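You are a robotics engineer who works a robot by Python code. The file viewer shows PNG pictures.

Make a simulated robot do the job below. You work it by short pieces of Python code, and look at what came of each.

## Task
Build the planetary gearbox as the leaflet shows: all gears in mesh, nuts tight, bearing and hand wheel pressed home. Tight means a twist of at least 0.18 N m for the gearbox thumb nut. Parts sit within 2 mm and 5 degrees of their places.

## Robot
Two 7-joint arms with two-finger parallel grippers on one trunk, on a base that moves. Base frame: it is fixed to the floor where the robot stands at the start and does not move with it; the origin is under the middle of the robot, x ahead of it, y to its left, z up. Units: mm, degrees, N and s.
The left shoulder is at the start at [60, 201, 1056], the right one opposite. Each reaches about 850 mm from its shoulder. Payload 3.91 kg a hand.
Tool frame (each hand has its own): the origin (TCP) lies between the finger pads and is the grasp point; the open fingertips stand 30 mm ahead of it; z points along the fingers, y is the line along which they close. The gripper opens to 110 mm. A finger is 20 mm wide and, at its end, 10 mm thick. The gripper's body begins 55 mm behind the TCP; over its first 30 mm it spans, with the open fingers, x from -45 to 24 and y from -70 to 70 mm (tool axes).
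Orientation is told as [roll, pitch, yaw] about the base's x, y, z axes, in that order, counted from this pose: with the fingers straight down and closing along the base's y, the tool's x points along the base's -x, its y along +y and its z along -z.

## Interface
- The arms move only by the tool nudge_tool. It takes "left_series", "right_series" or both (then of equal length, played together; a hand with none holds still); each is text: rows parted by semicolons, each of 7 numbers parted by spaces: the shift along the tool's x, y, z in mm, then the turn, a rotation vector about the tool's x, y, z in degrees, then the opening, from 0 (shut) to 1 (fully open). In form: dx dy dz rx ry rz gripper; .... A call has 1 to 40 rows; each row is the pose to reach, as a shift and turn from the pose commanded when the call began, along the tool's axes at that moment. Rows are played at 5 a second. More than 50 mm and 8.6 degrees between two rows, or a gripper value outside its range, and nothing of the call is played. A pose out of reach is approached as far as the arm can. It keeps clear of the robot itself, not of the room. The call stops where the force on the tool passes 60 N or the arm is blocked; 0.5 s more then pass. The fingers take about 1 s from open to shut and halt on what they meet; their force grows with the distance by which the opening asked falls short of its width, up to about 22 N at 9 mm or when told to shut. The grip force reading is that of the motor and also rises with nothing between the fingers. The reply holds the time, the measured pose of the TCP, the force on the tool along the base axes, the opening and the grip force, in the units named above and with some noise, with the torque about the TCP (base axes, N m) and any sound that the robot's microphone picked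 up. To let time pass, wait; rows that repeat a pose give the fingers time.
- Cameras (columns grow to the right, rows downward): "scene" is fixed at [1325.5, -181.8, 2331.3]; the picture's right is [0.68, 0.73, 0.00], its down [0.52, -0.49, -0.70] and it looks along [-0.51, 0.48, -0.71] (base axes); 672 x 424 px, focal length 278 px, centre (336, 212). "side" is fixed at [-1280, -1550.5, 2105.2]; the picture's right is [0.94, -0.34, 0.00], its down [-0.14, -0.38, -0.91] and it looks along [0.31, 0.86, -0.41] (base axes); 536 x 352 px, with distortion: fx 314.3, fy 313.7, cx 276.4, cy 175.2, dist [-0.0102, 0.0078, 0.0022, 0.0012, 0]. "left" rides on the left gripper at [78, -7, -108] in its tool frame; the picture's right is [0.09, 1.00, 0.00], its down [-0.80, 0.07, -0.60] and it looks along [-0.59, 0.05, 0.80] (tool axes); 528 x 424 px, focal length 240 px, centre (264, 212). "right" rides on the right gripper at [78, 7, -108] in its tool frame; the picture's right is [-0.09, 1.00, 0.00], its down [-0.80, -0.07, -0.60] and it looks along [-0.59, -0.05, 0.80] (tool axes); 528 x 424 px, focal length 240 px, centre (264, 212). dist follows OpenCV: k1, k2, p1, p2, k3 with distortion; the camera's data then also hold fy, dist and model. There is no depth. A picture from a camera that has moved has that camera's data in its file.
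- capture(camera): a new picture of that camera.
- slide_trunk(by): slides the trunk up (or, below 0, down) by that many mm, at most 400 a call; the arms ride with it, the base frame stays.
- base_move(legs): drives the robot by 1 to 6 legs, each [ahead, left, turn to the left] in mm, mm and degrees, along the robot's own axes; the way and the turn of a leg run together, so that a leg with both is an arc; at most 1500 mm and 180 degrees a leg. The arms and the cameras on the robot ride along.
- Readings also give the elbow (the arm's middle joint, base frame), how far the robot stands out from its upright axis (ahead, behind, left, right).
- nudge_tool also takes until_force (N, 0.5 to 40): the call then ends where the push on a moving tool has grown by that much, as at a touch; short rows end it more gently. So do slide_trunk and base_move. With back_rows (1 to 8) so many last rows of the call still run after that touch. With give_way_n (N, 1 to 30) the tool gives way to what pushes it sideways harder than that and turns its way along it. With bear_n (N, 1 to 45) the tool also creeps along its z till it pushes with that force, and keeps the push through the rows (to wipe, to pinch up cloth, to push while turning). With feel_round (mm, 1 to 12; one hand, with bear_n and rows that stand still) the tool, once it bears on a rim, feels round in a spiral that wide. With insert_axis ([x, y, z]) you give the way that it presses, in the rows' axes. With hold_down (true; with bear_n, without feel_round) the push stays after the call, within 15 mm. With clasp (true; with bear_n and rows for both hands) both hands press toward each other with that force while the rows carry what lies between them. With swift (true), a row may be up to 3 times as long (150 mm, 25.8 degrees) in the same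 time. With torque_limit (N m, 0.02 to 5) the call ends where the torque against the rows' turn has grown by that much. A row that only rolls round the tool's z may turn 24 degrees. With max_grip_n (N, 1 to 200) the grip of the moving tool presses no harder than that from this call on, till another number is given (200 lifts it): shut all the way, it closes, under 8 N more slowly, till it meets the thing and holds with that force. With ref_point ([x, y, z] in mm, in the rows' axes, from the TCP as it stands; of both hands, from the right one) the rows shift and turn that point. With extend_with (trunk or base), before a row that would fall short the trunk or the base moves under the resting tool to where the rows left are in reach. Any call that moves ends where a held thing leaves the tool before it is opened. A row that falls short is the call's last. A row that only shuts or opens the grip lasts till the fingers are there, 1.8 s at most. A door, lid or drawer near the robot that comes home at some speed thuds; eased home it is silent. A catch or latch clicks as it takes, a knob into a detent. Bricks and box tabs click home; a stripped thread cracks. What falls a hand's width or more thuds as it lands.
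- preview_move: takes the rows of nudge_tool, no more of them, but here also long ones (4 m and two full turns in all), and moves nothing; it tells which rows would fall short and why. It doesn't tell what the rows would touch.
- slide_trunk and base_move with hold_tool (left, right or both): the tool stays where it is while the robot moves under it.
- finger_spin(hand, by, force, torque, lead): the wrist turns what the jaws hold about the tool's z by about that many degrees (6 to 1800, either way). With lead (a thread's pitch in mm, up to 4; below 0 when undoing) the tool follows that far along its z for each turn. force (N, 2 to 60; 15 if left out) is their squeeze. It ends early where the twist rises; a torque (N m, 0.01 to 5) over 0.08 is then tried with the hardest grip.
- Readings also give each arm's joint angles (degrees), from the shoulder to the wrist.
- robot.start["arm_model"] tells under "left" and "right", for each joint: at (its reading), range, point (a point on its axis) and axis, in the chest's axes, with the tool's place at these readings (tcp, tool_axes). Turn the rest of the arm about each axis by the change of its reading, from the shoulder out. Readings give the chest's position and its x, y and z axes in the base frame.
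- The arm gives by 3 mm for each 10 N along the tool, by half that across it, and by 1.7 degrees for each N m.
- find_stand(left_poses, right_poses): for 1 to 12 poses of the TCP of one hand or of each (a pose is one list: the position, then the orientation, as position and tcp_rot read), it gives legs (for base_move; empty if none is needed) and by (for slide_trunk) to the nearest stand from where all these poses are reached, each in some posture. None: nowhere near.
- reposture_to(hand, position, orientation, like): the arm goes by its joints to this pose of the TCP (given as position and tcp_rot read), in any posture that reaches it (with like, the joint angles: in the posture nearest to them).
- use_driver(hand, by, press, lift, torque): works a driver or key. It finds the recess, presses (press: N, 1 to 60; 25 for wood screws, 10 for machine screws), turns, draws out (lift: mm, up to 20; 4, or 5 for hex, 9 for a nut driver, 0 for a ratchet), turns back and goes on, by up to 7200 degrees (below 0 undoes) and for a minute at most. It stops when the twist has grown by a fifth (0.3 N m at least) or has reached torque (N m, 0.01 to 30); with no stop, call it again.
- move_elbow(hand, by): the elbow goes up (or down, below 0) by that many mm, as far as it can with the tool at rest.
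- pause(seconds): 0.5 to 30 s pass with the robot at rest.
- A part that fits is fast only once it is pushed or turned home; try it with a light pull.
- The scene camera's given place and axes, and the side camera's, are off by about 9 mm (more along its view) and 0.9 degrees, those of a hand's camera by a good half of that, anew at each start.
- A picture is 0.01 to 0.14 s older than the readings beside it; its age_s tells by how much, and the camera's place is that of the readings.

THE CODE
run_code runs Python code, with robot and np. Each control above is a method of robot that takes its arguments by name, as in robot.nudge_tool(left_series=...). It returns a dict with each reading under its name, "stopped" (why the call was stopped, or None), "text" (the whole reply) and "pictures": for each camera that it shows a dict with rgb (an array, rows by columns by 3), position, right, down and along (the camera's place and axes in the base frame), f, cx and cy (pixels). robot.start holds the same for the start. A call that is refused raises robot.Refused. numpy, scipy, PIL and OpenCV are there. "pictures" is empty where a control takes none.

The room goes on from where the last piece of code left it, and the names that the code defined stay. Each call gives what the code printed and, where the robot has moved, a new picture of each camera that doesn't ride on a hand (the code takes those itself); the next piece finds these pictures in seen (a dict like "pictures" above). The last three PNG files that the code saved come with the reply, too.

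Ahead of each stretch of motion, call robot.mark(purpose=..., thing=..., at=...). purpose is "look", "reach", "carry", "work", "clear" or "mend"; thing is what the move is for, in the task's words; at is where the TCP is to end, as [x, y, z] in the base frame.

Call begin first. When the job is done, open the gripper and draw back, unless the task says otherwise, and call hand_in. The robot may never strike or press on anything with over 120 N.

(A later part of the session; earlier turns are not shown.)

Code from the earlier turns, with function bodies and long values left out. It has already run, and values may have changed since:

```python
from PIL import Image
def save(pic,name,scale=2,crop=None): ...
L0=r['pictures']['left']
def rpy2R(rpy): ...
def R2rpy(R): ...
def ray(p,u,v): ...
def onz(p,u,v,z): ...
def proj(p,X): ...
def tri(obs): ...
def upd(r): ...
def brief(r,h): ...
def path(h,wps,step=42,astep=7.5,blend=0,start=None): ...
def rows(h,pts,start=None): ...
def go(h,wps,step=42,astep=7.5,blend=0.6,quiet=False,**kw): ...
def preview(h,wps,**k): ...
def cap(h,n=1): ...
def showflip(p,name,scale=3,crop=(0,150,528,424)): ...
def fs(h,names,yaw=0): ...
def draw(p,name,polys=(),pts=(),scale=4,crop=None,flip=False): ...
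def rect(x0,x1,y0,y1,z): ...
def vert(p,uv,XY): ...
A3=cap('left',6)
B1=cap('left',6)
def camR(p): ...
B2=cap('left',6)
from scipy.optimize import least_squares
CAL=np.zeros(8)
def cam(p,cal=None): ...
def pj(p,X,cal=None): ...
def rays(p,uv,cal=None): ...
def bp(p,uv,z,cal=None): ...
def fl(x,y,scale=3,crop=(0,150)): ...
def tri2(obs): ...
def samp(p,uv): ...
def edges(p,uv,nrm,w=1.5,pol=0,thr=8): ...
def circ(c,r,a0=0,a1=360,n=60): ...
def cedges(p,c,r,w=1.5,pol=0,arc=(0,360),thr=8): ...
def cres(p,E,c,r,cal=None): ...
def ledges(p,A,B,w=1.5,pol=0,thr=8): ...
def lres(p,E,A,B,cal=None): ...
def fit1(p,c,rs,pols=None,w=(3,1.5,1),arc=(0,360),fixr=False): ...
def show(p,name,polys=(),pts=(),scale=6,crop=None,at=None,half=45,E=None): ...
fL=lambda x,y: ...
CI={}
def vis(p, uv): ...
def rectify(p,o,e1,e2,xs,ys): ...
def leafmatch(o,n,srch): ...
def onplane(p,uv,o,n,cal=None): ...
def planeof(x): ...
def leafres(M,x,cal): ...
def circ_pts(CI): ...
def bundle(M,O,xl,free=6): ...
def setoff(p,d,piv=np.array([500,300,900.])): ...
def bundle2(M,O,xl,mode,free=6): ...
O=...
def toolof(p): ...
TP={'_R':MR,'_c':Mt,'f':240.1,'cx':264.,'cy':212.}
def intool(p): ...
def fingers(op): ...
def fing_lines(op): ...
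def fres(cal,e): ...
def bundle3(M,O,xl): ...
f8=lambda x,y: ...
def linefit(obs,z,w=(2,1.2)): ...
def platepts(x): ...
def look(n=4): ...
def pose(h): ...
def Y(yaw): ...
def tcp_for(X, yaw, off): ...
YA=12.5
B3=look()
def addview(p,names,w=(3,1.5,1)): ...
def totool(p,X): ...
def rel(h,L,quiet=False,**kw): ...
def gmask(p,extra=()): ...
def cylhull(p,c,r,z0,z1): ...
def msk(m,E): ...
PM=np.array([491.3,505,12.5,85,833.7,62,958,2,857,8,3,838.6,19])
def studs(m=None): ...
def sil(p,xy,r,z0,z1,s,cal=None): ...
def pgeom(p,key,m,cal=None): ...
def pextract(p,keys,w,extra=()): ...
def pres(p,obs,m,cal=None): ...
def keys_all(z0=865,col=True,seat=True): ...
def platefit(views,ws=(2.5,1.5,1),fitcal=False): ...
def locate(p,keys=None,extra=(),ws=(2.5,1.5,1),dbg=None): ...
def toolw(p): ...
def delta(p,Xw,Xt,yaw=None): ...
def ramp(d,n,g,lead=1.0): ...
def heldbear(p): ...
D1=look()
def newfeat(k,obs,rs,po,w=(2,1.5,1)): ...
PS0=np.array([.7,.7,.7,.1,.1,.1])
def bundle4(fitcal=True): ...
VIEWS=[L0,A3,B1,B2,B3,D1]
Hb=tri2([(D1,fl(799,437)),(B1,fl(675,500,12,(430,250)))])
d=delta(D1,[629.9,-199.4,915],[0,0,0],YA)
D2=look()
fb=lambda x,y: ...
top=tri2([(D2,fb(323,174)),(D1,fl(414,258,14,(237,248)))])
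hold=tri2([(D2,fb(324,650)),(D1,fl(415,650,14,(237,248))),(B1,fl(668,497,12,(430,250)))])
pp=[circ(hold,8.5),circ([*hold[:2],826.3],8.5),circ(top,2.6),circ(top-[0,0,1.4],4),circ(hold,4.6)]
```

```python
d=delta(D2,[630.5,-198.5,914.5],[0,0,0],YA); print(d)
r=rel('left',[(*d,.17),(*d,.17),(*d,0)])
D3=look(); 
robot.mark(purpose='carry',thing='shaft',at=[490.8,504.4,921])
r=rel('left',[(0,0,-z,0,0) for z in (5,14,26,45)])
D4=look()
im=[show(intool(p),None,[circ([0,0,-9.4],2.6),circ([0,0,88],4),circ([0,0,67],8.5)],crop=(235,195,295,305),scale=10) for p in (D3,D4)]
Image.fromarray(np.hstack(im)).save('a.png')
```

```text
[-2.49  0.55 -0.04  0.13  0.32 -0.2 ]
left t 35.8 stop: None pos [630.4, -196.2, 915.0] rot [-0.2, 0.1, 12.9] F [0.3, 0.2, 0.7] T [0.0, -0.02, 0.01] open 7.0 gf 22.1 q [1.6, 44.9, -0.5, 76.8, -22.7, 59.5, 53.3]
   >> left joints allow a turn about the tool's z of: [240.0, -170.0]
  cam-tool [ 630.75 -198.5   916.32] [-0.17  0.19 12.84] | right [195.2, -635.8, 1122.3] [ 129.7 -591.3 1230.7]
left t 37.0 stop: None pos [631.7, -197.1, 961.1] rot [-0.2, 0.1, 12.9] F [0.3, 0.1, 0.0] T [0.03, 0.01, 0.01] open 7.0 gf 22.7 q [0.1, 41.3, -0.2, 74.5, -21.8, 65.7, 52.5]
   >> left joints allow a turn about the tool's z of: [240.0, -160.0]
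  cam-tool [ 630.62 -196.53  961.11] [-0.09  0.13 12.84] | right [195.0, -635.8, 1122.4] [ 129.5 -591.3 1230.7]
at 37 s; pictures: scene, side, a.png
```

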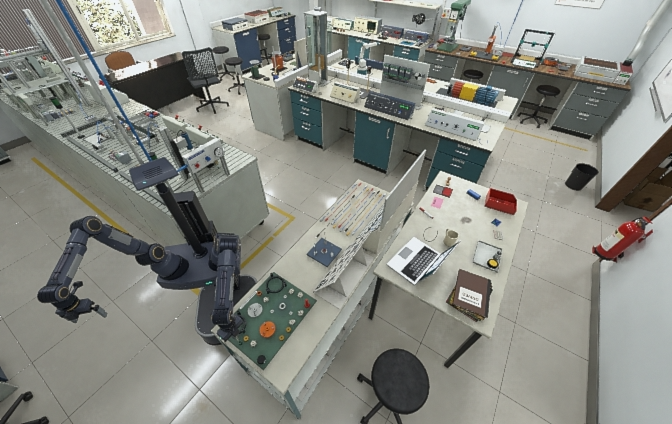

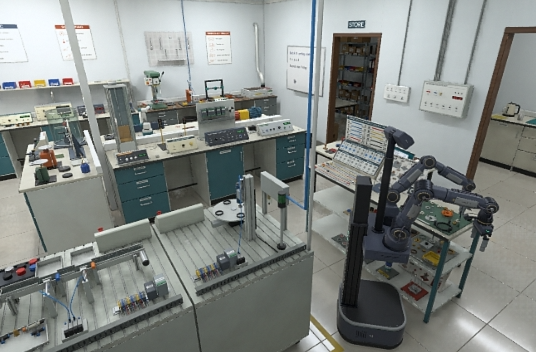

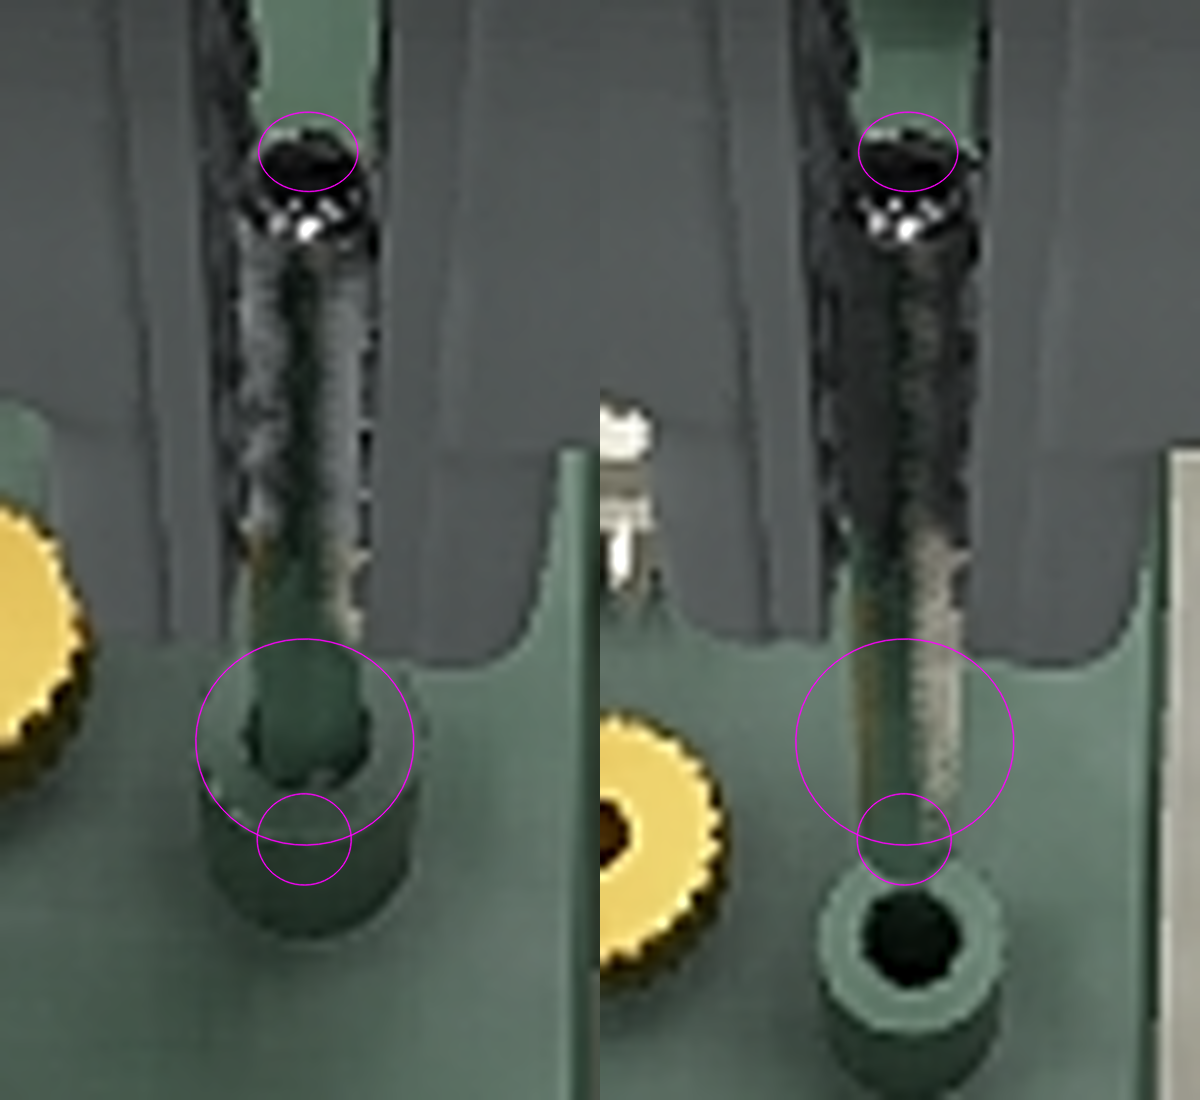

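```python
C=PM[:2].copy()
def uv2w(u,v,z):
    a=np.radians(PM[2]); return np.array([C[0]+u*np.cos(a)-v*np.sin(a),C[1]+u*np.sin(a)+v*np.cos(a),z])
p0,_=pose('left')
r=go('left',[([p0[0]-5,p0[1]+20,1005],Y(YA),0),(uv2w(8,-120,1005),None,0),(uv2w(0,0,1000),None,0),(uv2w(0,0,946),None,0)],blend=.7)
E1=look(); locate(E1,extra=[cylhull(TP,[0,0],4.5,0,90)])
print(totool(E1,[*C,845.3]),toolw(E1)[0])
print(fit1(E1,[*C,845.3],[11.4,6.75],[1,-1],w=(2,1.5,1),arc=(70,310)))
show(E1,'a.png',[circ([*C,845.3],11.4),circ([*C,845.3],4.1)],crop=(235,250,295,320),scale=14)
show(intool(E1),'b.png',[circ([0,0,87],4),circ([0,0,88.5],2.6)],crop=(235,250,295,320),scale=14);
```

```text
left t 42.0 stop: None pos [493.0, 505.4, 943.9] rot [-0.2, 0.2, 12.2] F [0.4, 0.7, 0.0] T [-0.02, 0.02, 0.02] open 7.0 gf 22.5 q [77.4, 36.5, -19.4, 52.7, 12.3, 72.5, -49.9]
   >> left joints allow a turn about the tool's z of: [130.0, -240.0]
  cam-tool [492.94 504.06 943.99] [ 0.01  0.08 12.21] | right [195.0, -635.4, 1123.5] [ 132.2 -589.6 1230.3]
  locate [-0.31  0.25  0.68 -0.11  0.08  0.05] sd [0.04 0.05 0.03] med 0.05 13
[ 1.22  0.71 99.23] [492.46 504.15 944.52]
(array([491.21, 504.51, 845.3 ]), array([11.44,  6.81]), 0.0970074148152514)
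a.png crop (235, 250) scale 14
b.png crop (235, 250) scale 14
at 42 s; pictures: scene, side, a.png, b.png
```

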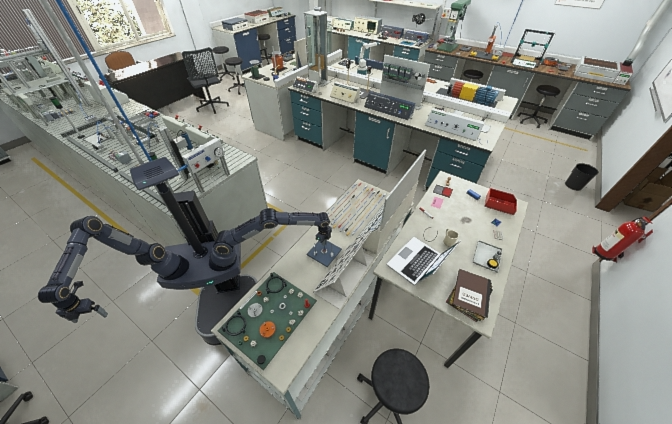

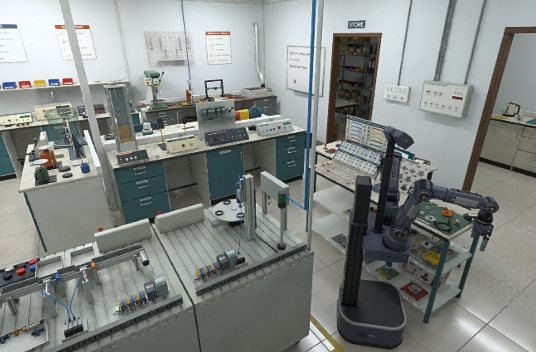

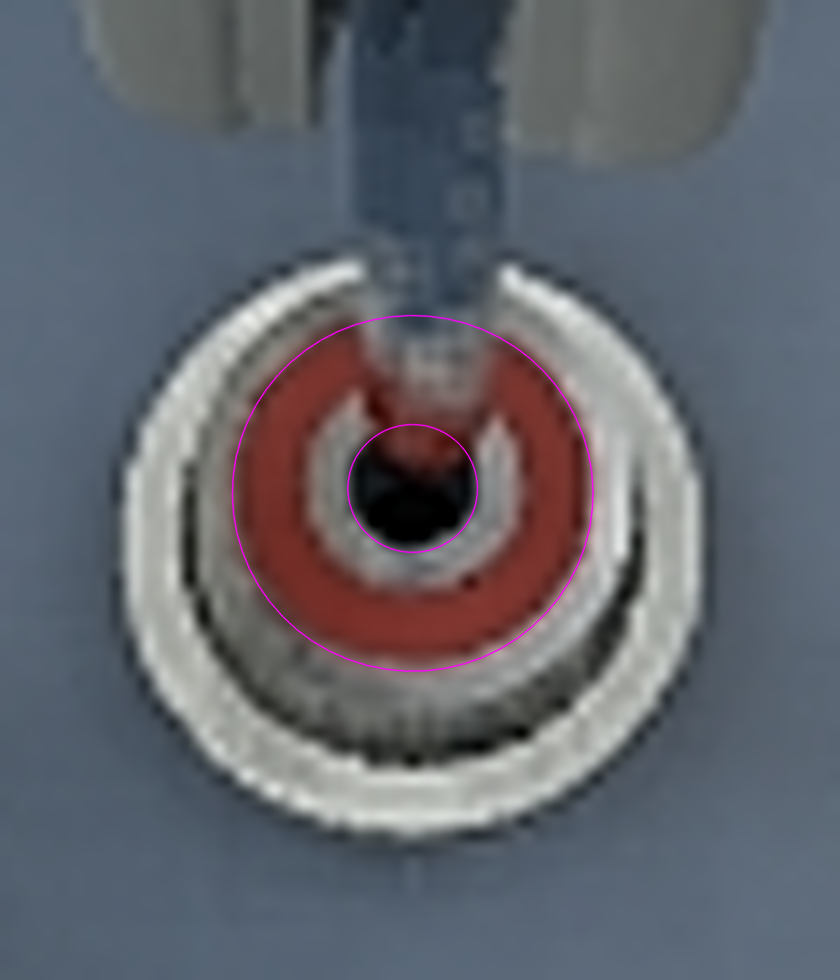

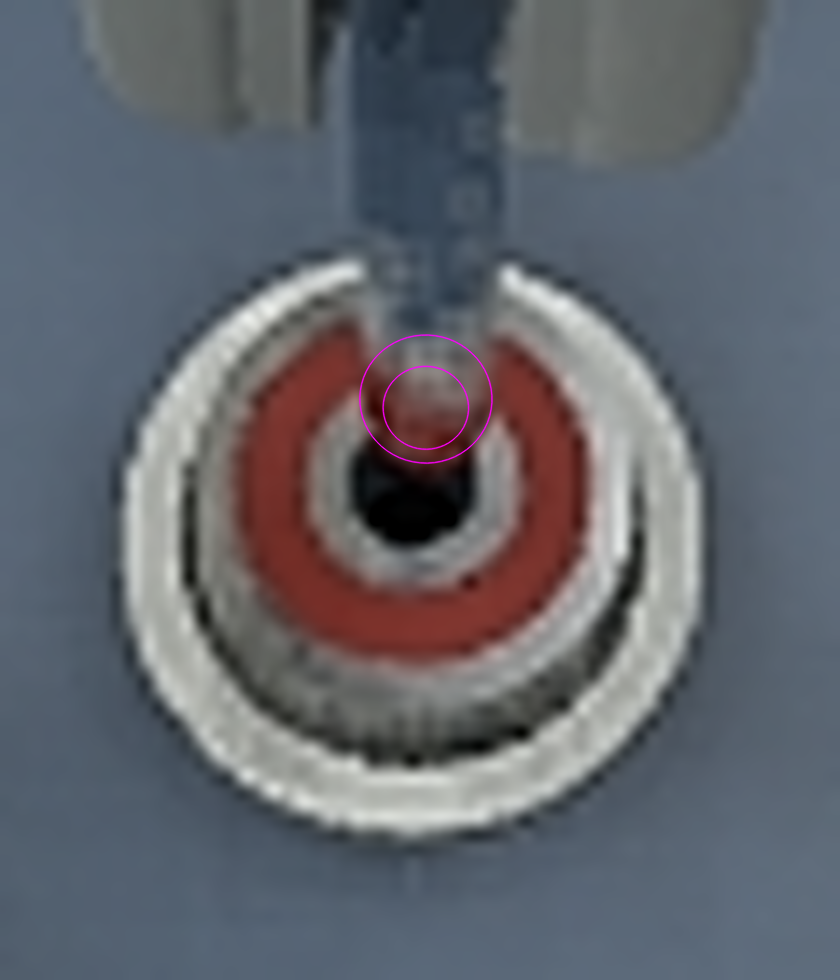

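```python
r=rel('left',[(.8,.8,z,0,0) for z in (4,8,10,12,14,17,20,22,24,26,28)],until_force=6)
E2=look(); locate(E2,extra=[cylhull(TP,[0,0],4.5,0,90)],keys=keys_all())
print(totool(E2,[*C,845.3]),toolw(E2)[0])
show(E2,'a.png',crop=(225,190,305,320),scale=8);
```

```text
left t 44.7 stop: stopped in row 11 (left hand): the force on the tool changed by as much as was asked; the commanded pose now lies on the row's line, as far along as the tool got pos [491.9, 504.8, 921.4] rot [0.3, 0.4, 12.4] F [-0.8, 1.1, 0.6] T [0.1, 0.09, 0.0] open 7.0 gf 22.5 q [77.2, 37.9, -19.3, 54.2, 12.3, 69.5, -49.9]
   >> left joints allow a turn about the tool's z of: [130.0, -240.0]
   >> stopped in row 11 (left hand): the force on the tool changed by as much as was asked; the commanded pose now lies on the row's line, as far along as the tool got
  cam-tool [491.72 504.14 922.61] [ 0.24  0.39 12.35] | right [194.8, -635.4, 1123.5] [ 132.1 -589.6 1230.3]
  locate [-0.   -0.26  0.29  0.02  0.03 -0.08] sd [0.04 0.04 0.03] med 0.05 12
[ 0.16  0.37 77.57] [491.7  503.81 922.87]
a.png crop (225, 190) scale 8
at 45 s; pictures: scene, side, a.png
```

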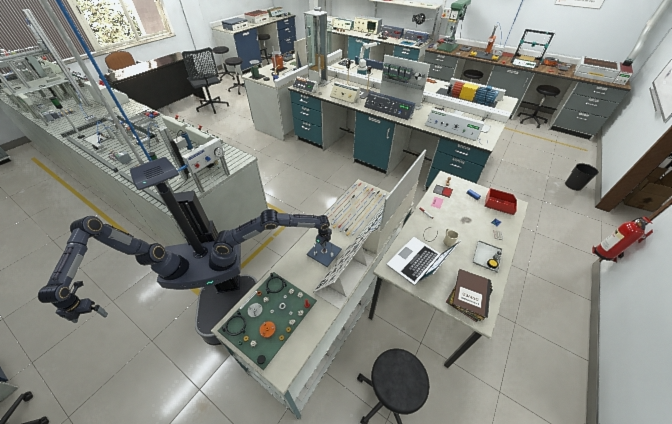

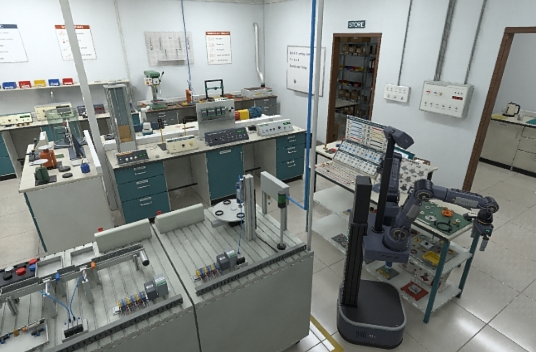

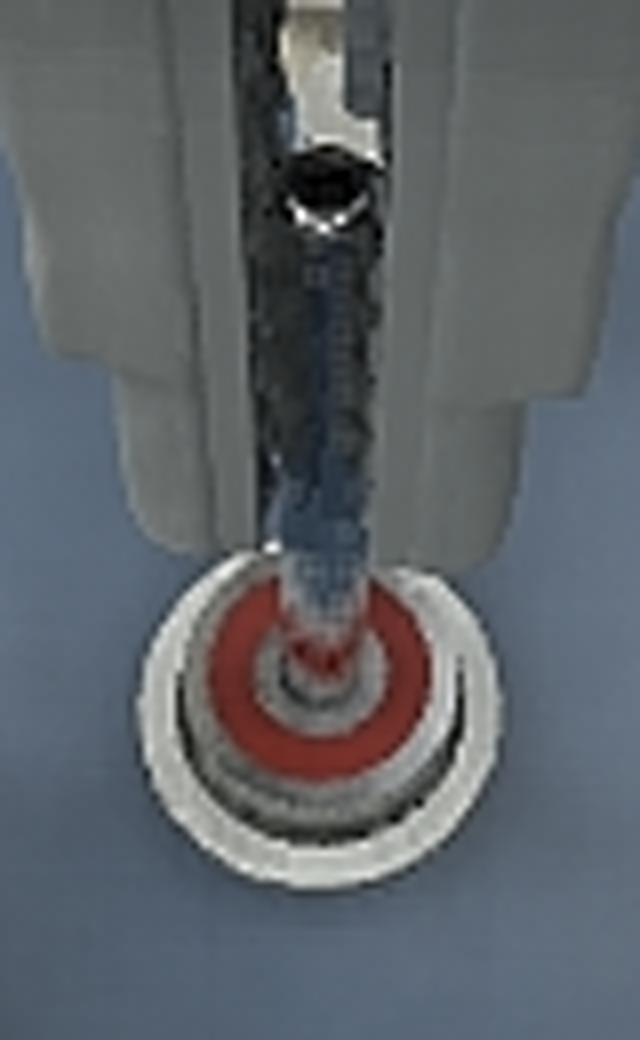

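```python
robot.mark(purpose='clear',thing='shaft',at=[490.8,504.4,1000])
r=rel('left',[(0,0,0,0,.24),(0,0,-15,0,.26),(0,0,-45,0,.28),(0,0,-72,0,.3)])
E3=look(); locate(E3)
show(E3,'a.png',[circ([*C,931],2.6)]+[np.array(sil(E3,C,4,846,929,s)) for s in (-1,1)],at=[*C,890],half=(30,45),scale=11)
G=CI['ghub']['c']
for p in (D1,L0): print(fit1(p,G,[10],[-1],w=(2,1.5,1),arc=(100,290)))
show(D1,'b.png',[circ(G,10),circ([*G[:2],831.5],44)],at=G,half=(60,55),scale=9);
```

```text
left t 46.5 stop: None pos [490.7, 504.0, 994.0] rot [0.2, 0.0, 12.3] F [0.6, -0.2, -0.6] T [0.01, -0.01, -0.01] open 32.9 gf 0.1 q [77.2, 32.9, -19.7, 50.0, 11.5, 78.3, -49.5]
   >> left joints allow a turn about the tool's z of: [130.0, -230.0]
  cam-tool [488.63 503.54 993.57] [ 0.14  0.04 12.3 ] | right [195.0, -635.4, 1123.5] [ 132.2 -589.6 1230.3]
  locate [ 1.26 -0.7   0.55 -0.01 -0.03 -0.05] sd [0.07 0.09 0.07] med 0.06 15
a.png crop (234, 239) scale 11
(array([527.35, -47.02, 842.38]), array([9.89]), 0.13909638329345864)
(array([527.41, -46.56, 842.38]), array([9.94]), 0.09304131452909828)
b.png crop (28, 295) scale 9
at 46 s; pictures: scene, side, a.png, b.png
```

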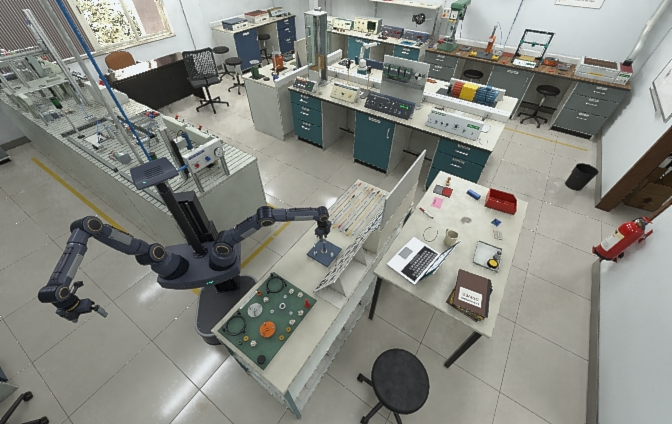

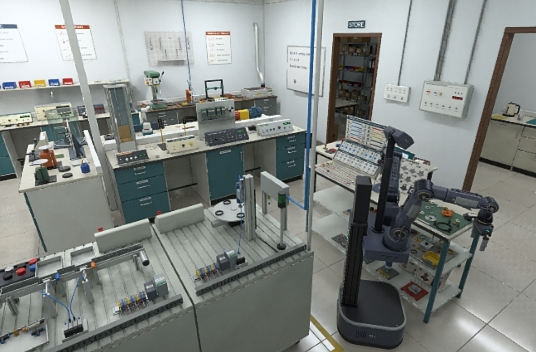

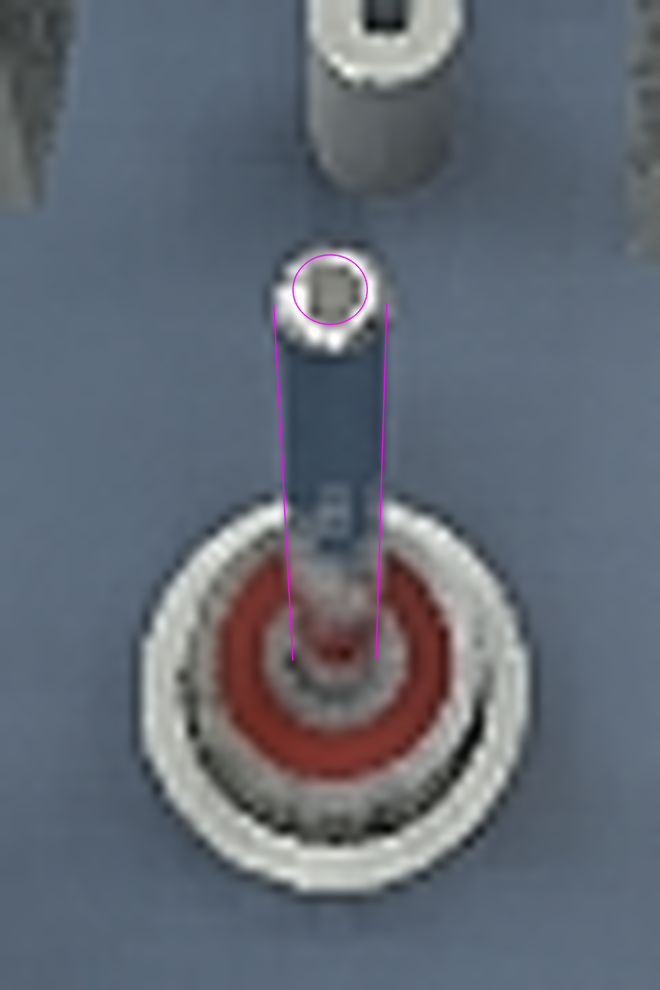

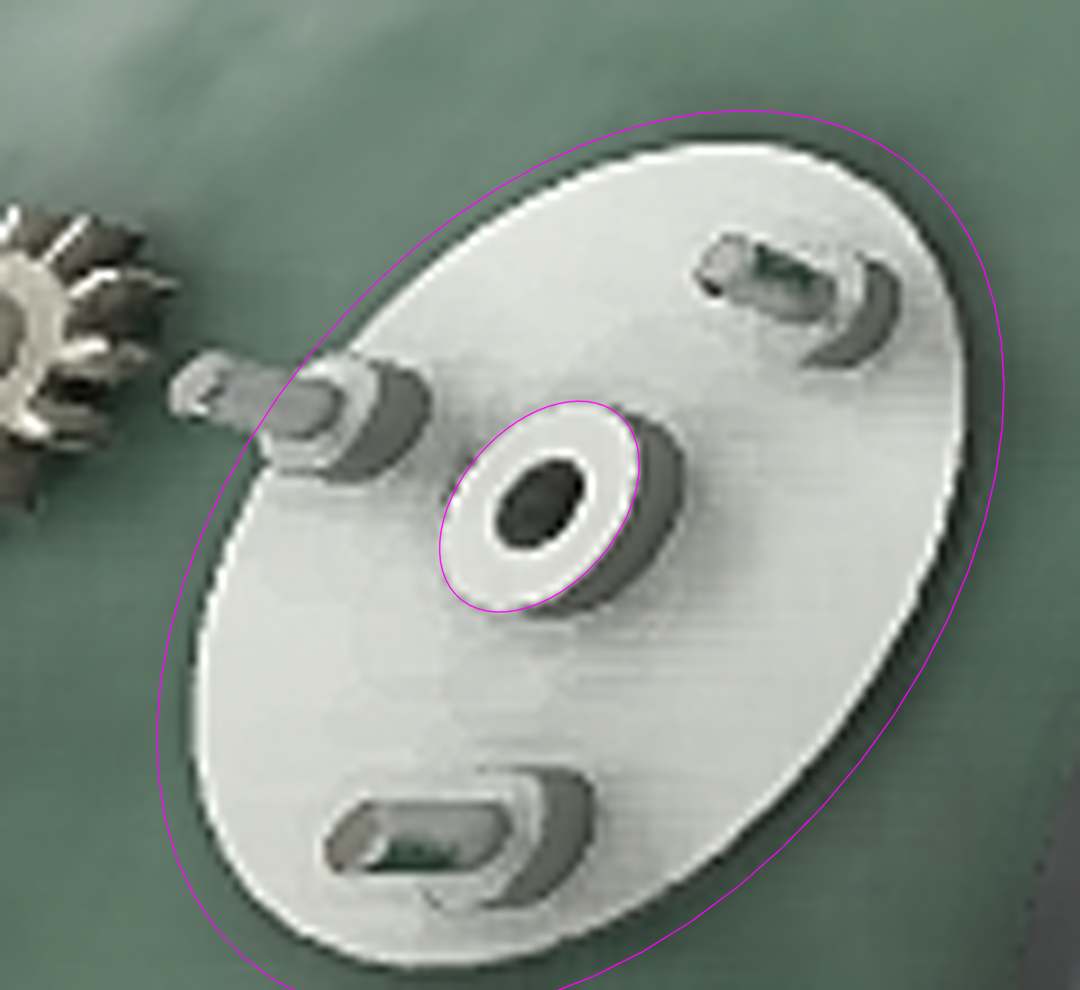

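```python
f9=lambda x,y: fl(x,y,9,(28,295))
pins=[tri2([(D1,f9(722,262)),(L0,fL(1386,782)),(D2,fl(99,464)),(B1,fl(1281,772))]),tri2([(D1,f9(197,384)),(L0,fL(1238,876))])]
pins.append(bp(D1,f9(355,835),pins[0][2]))
for X in pins:
    d=X-G; print(X,np.hypot(*d[:2]),np.degrees(np.arctan2(d[1],d[0])))
for z in (830,831,832,833,834): print(z,fit1(D1,[*G[:2],z],[40],[-1],w=(3,2,1),arc=(0,360)))
pp=[circ(G,10),circ([*G[:2],832.4],10),circ([*G[:2],832.4],40)]
for X in pins: pp+=[circ([*X[:2],832.4],6),circ([*X[:2],841.4],6),circ(X-[0,0,1],3)]
show(D1,'a.png',pp,at=G,half=(60,55),scale=9)
show(D2,'b.png',pp,crop=(0,280,100,424),scale=8);
```

```text
[553.32 -61.16 860.15] 29.75056390039692 -28.466790564160576
[526.91 -15.78 859.64] 31.20233268873415 90.47078209069845
[501.12 -61.15 860.15] 29.654882820911403 -151.45443200545967
830 (array([526.95, -45.51, 830.  ]), array([40.27]), 0.09211122144238638)
831 (array([527.03, -46.13, 831.  ]), array([40.13]), 0.0949634463514206)
832 (array([527.12, -46.75, 832.  ]), array([39.98]), 0.09447105078884475)
833 (array([527.21, -47.38, 833.  ]), array([39.84]), 0.09427636122696095)
834 (array([527.3, -48. , 834. ]), array([39.7]), 0.0950961495839821)
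a.png crop (28, 295) scale 9
b.png crop (0, 280) scale 8
at 46 s; pictures: a.png, b.png
```

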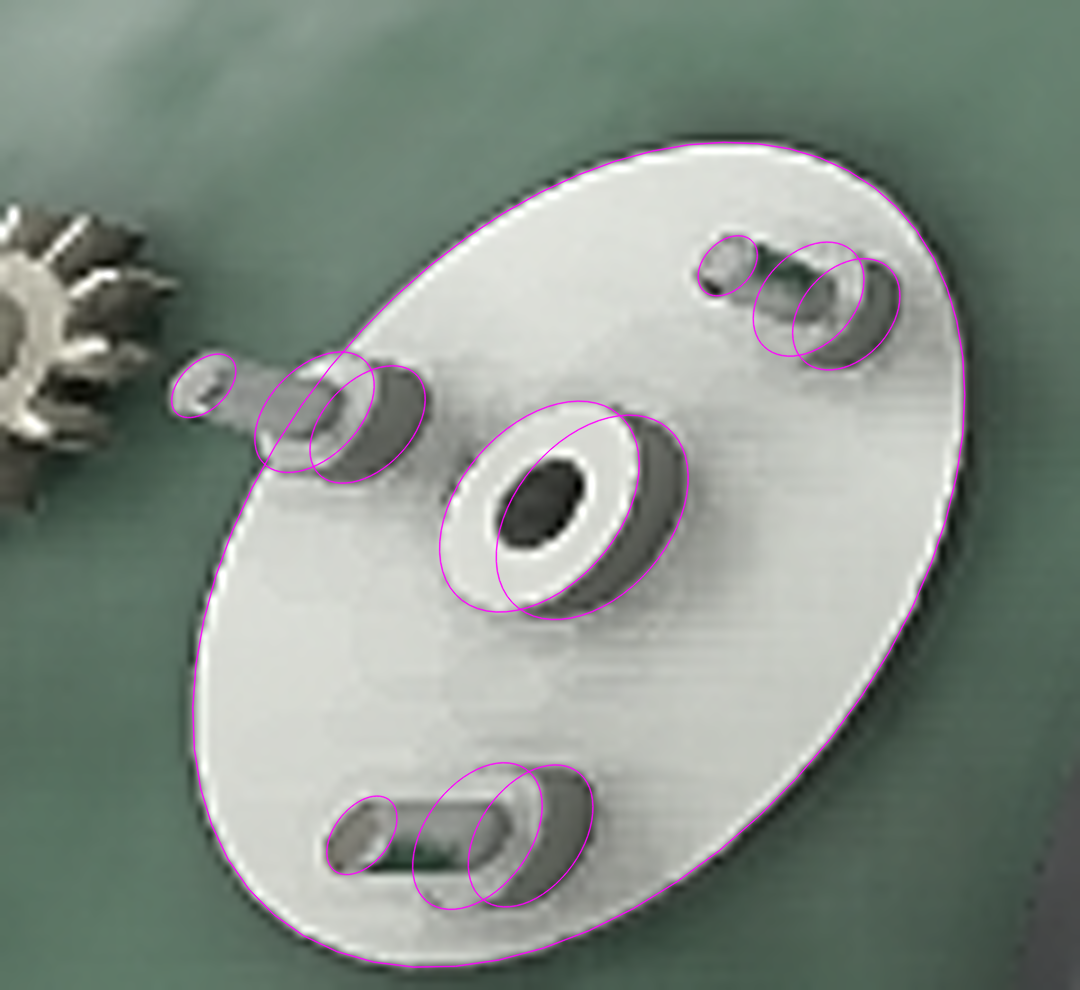

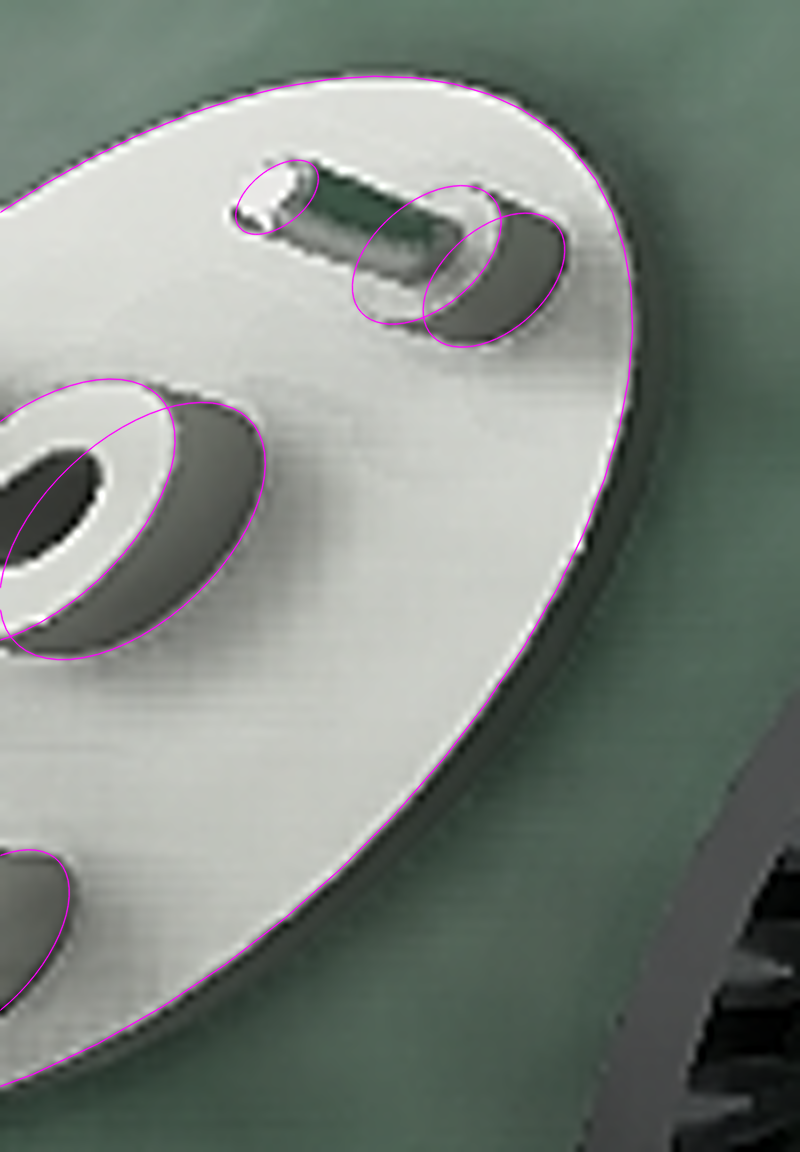

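```python
def onx(uv,x=10):
    c,d=rays(TP,uv); return c+d*(x-c[0])/d[0]
f8b=lambda x,y: fl(x,y,8,(160,170))
print([onx(f8b(*q)).round(1) for q in ((545,697),(440,680),(365,517),(285,490),(225,340),(92,50))])
g=tcp_for(G,-29.5,[4,0,22]); print(g)
robot.mark(purpose='reach',thing='grey carrier',at=g.tolist())
r=go('left',[(uv2w(-5,-120,1005),Y(8),.28),(g+[0,20,100],Y(-29.5),.28),(g+[0,0,70],None,.28),(g+[0,0,33],None,.28)],blend=.6)
F1=look(); 
c1=fit1(F1,G,[10,4.3],[-1,1],w=(3,1.5,1)); c2=fit1(F1,[*G[:2],832.4],[40],[-1],w=(3,1.5,1)); print(c1,c2,totool(F1,c1[0]),totool(F1,c2[0]))
show(F1,'a.png',pp,scale=3);
```

```text
[array([10. , 23.1, 29.9]), array([10. , 31.3, 28.4]), array([10. , 32.4,  3.7]), array([10. , 37.3,  0.9]), array([ 10. ,  37. , -16.4]), array([ 10. ,  37.4, -41. ])]
[530.65 -48.95 864.38]
left t 50.8 stop: None pos [534.2, -47.8, 899.9] rot [-0.1, -0.2, -29.4] F [0.6, -0.1, -0.3] T [-0.01, 0.01, 0.02] open 31.3 gf 0.0 q [15.8, 23.9, 0.5, 111.3, -29.2, 42.8, 7.0]
   >> left joints allow a turn about the tool's z of: [200.0, -240.0]
  cam-tool [532.47 -48.56 899.84] [ -0.06  -0.11 -29.46] | right [194.1, -636.7, 1123.4] [ 131.1 -590.9 1231.6]
(array([527.04, -47.04, 842.38]), array([9.69, 4.35]), 0.1961513730024318) (array([527.05, -47.05, 832.4 ]), array([39.89]), 0.12148515478618005) [ 5.58 -1.29 57.45] [ 5.59 -1.28 67.43]
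a.png crop (0, 150) scale 3
at 51 s; pictures: scene, side, a.png
```

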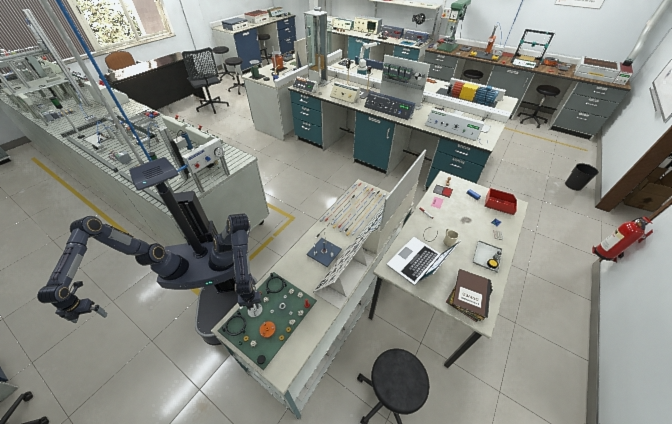

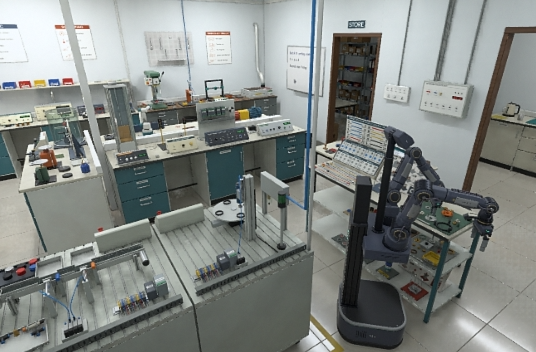

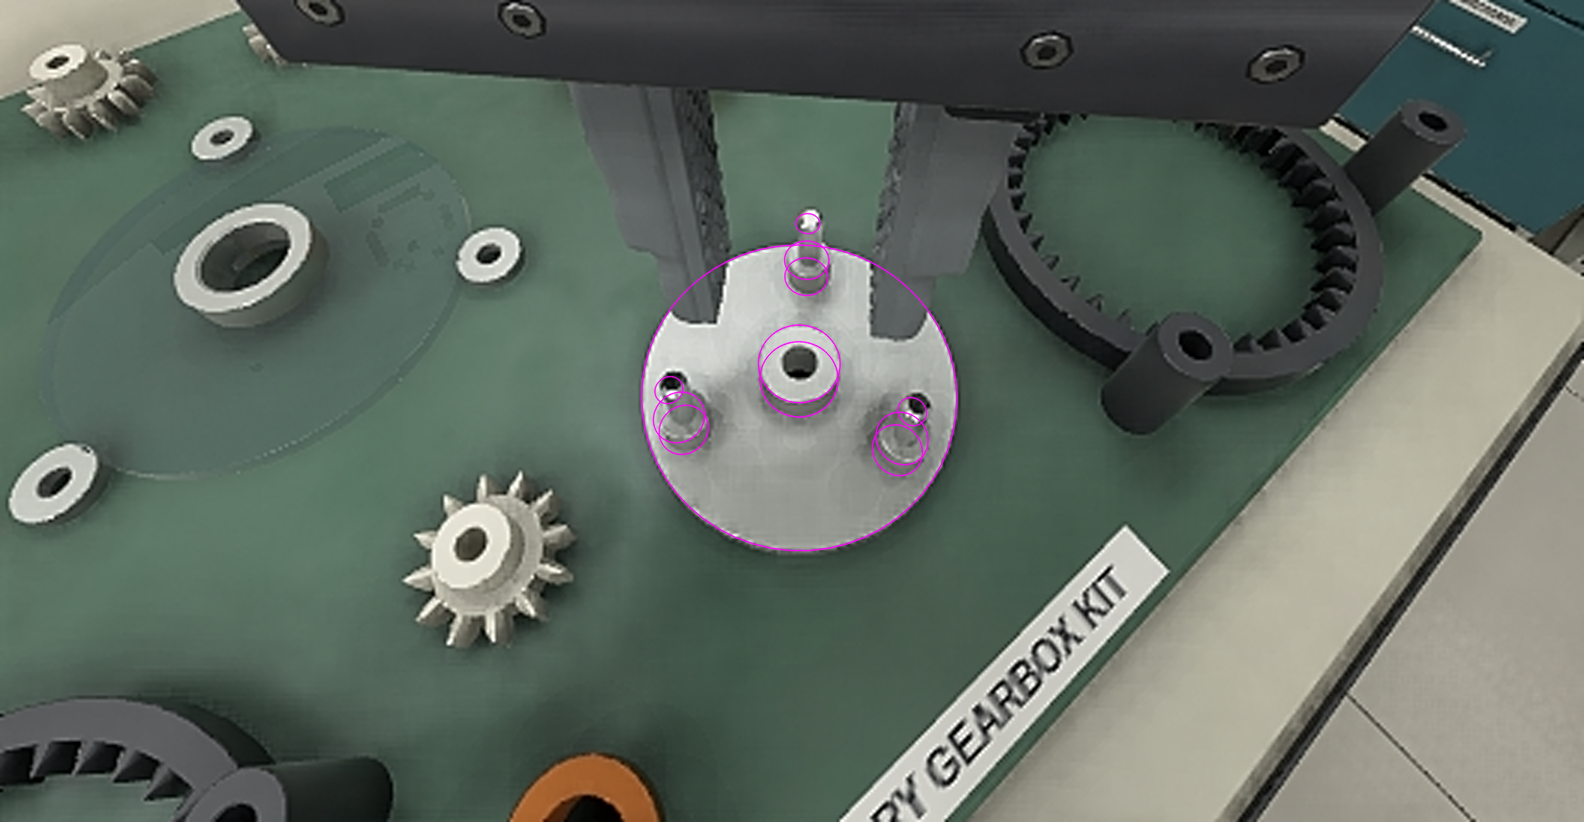

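```python
d=delta(F1,[527.05,-47.05,842.4],[4,0,22]); print(d)
r=rel('left',ramp(d,3,.27,.4)+[(*d,.25),(*d,0)])
F2=look(); q=intool(F2)
def heldcar(p,x=4,z=22):
    q=intool(p); m=gmask(p); c=np.array([x,0,z+10.]); 
    for w in (3,1.5,1):
        E=msk(m,cedges(q,c,40,w)); s=least_squares(lambda v:cres(q,E,v,40),c,loss='cauchy',f_scale=.3); c=s.x
    h=fit1(q,c-[0,0,10],[4.3],[1],w=(2,1.5,1)); print('disc',c,np.median(abs(s.fun)).round(2),'hub',h); return c,h[0]
c,h=heldcar(F2); show(q,'a.png',[circ(c,40),circ(h,10)],at=[4,0,30],half=(80,70),scale=7);
```

```text
[ 1.53 -1.31 35.44 -0.06  0.11 -0.  ]
left t 52.6 stop: None pos [530.0, -49.3, 865.1] rot [-0.1, 0.2, -29.4] F [0.7, 0.2, 1.3] T [-0.07, 0.06, 0.01] open 18.9 gf 21.6 q [16.0, 28.6, -1.3, 112.3, -31.3, 37.4, 8.9]
   >> left joints allow a turn about the tool's z of: [200.0, -240.0]
  cam-tool [529.77 -49.01 867.27] [ -0.17   0.23 -29.36] | right [194.1, -636.7, 1123.4] [ 131.  -590.9 1231.6]
disc [ 3.28 -0.03 33.7 ] 0.1 hub (array([ 3.21, -0.11, 23.7 ]), array([4.36]), 0.10887455085692402)
a.png crop (185, 181) scale 7
at 53 s; pictures: scene, side, a.png
```

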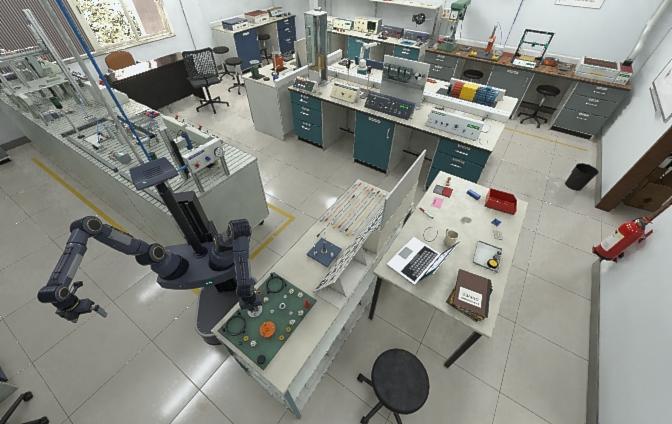

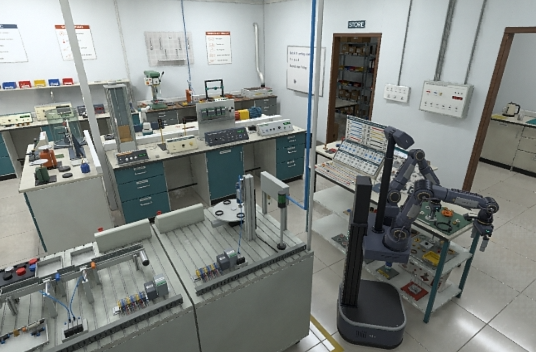

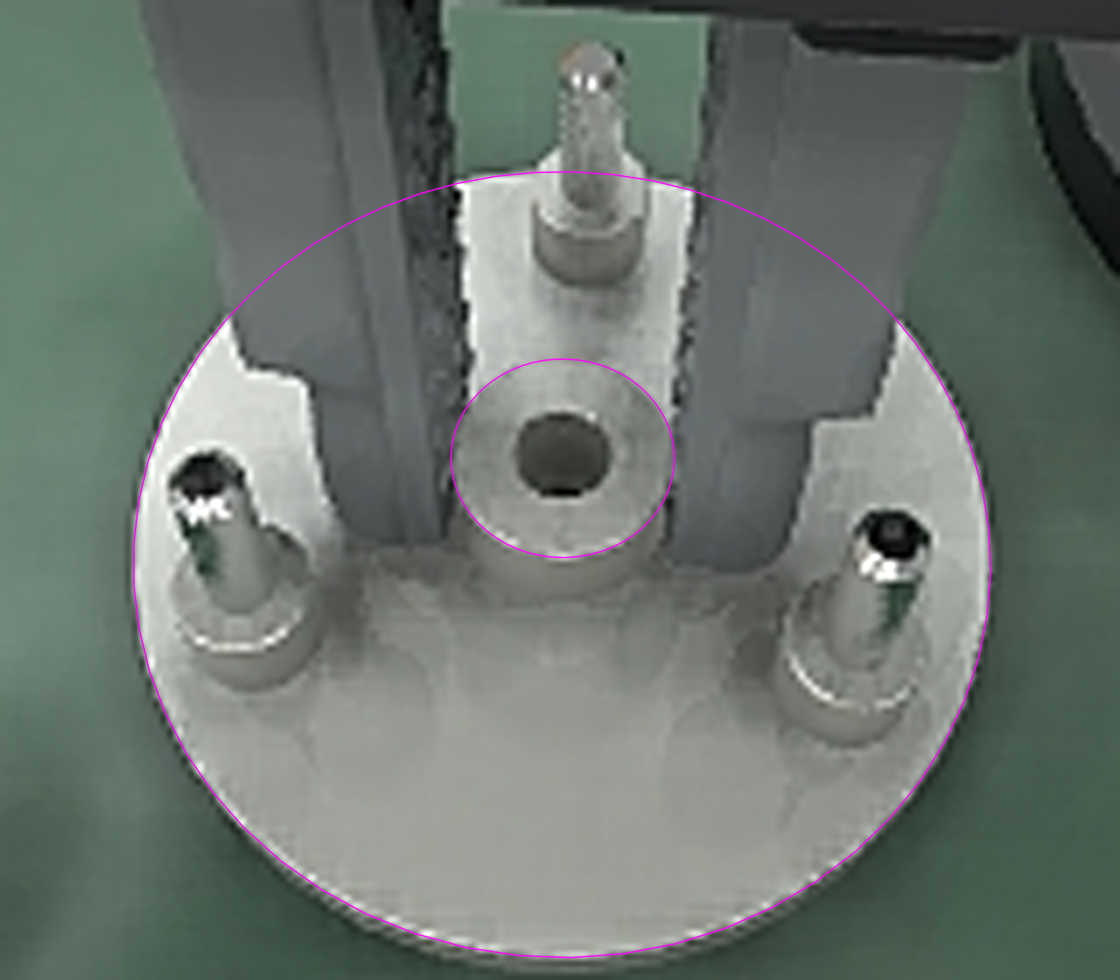

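```python
g=tcp_for([*C,931+7],YA,[3.25,0,39.7])
robot.mark(purpose='carry',thing='grey carrier',at=[g[0],g[1],885])
p0,_=pose('left')
r=go('left',[(p0+[0,0,60],None,0),([p0[0],p0[1]+90,1015],Y(-20),0),([g[0]+15,g[1]-100,1018],Y(YA),0),([g[0],g[1],1018],None,0),(g,None,0)],blend=.7)
G1=look(); locate(G1,extra=[cylhull(TP,[3.25,0],41,5,41)],dbg='a.png',keys=keys_all(seat=False))
c,h=heldcar(G1,3.25,23.7); print(totool(G1,[*C,931]),toolw(G1)[0],R2rpy(toolw(G1)[1]))
```

```text
left t 57.2 stop: None pos [494.9, 506.7, 975.9] rot [-0.1, -0.3, 12.5] F [0.4, 0.1, -1.1] T [0.01, -0.02, 0.0] open 18.9 gf 22.8 q [76.7, 35.0, -21.5, 49.6, 13.6, 77.0, -50.1]
   >> left joints allow a turn about the tool's z of: [130.0, -230.0]
  cam-tool [492.63 505.6  975.67] [-0.01 -0.27 12.4 ] | right [195.0, -634.5, 1122.0] [ 131.7 -588.9 1232.1]
  locate [ 1.62  0.86  1.05 -0.06 -0.01 -0.03] sd [0.08 0.07 0.05] med 0.07 10
a.png crop (0, 150) scale 3
disc [ 3.15  0.08 33.85] 0.14 hub (array([ 3.2 , -0.02, 23.85]), array([4.34]), 0.21345351328018766)
[ 3.99 -1.08 45.69] [494.28 506.3  976.71] [-0.08 -0.27 12.37]
at 57 s; pictures: scene, side, a.png
```

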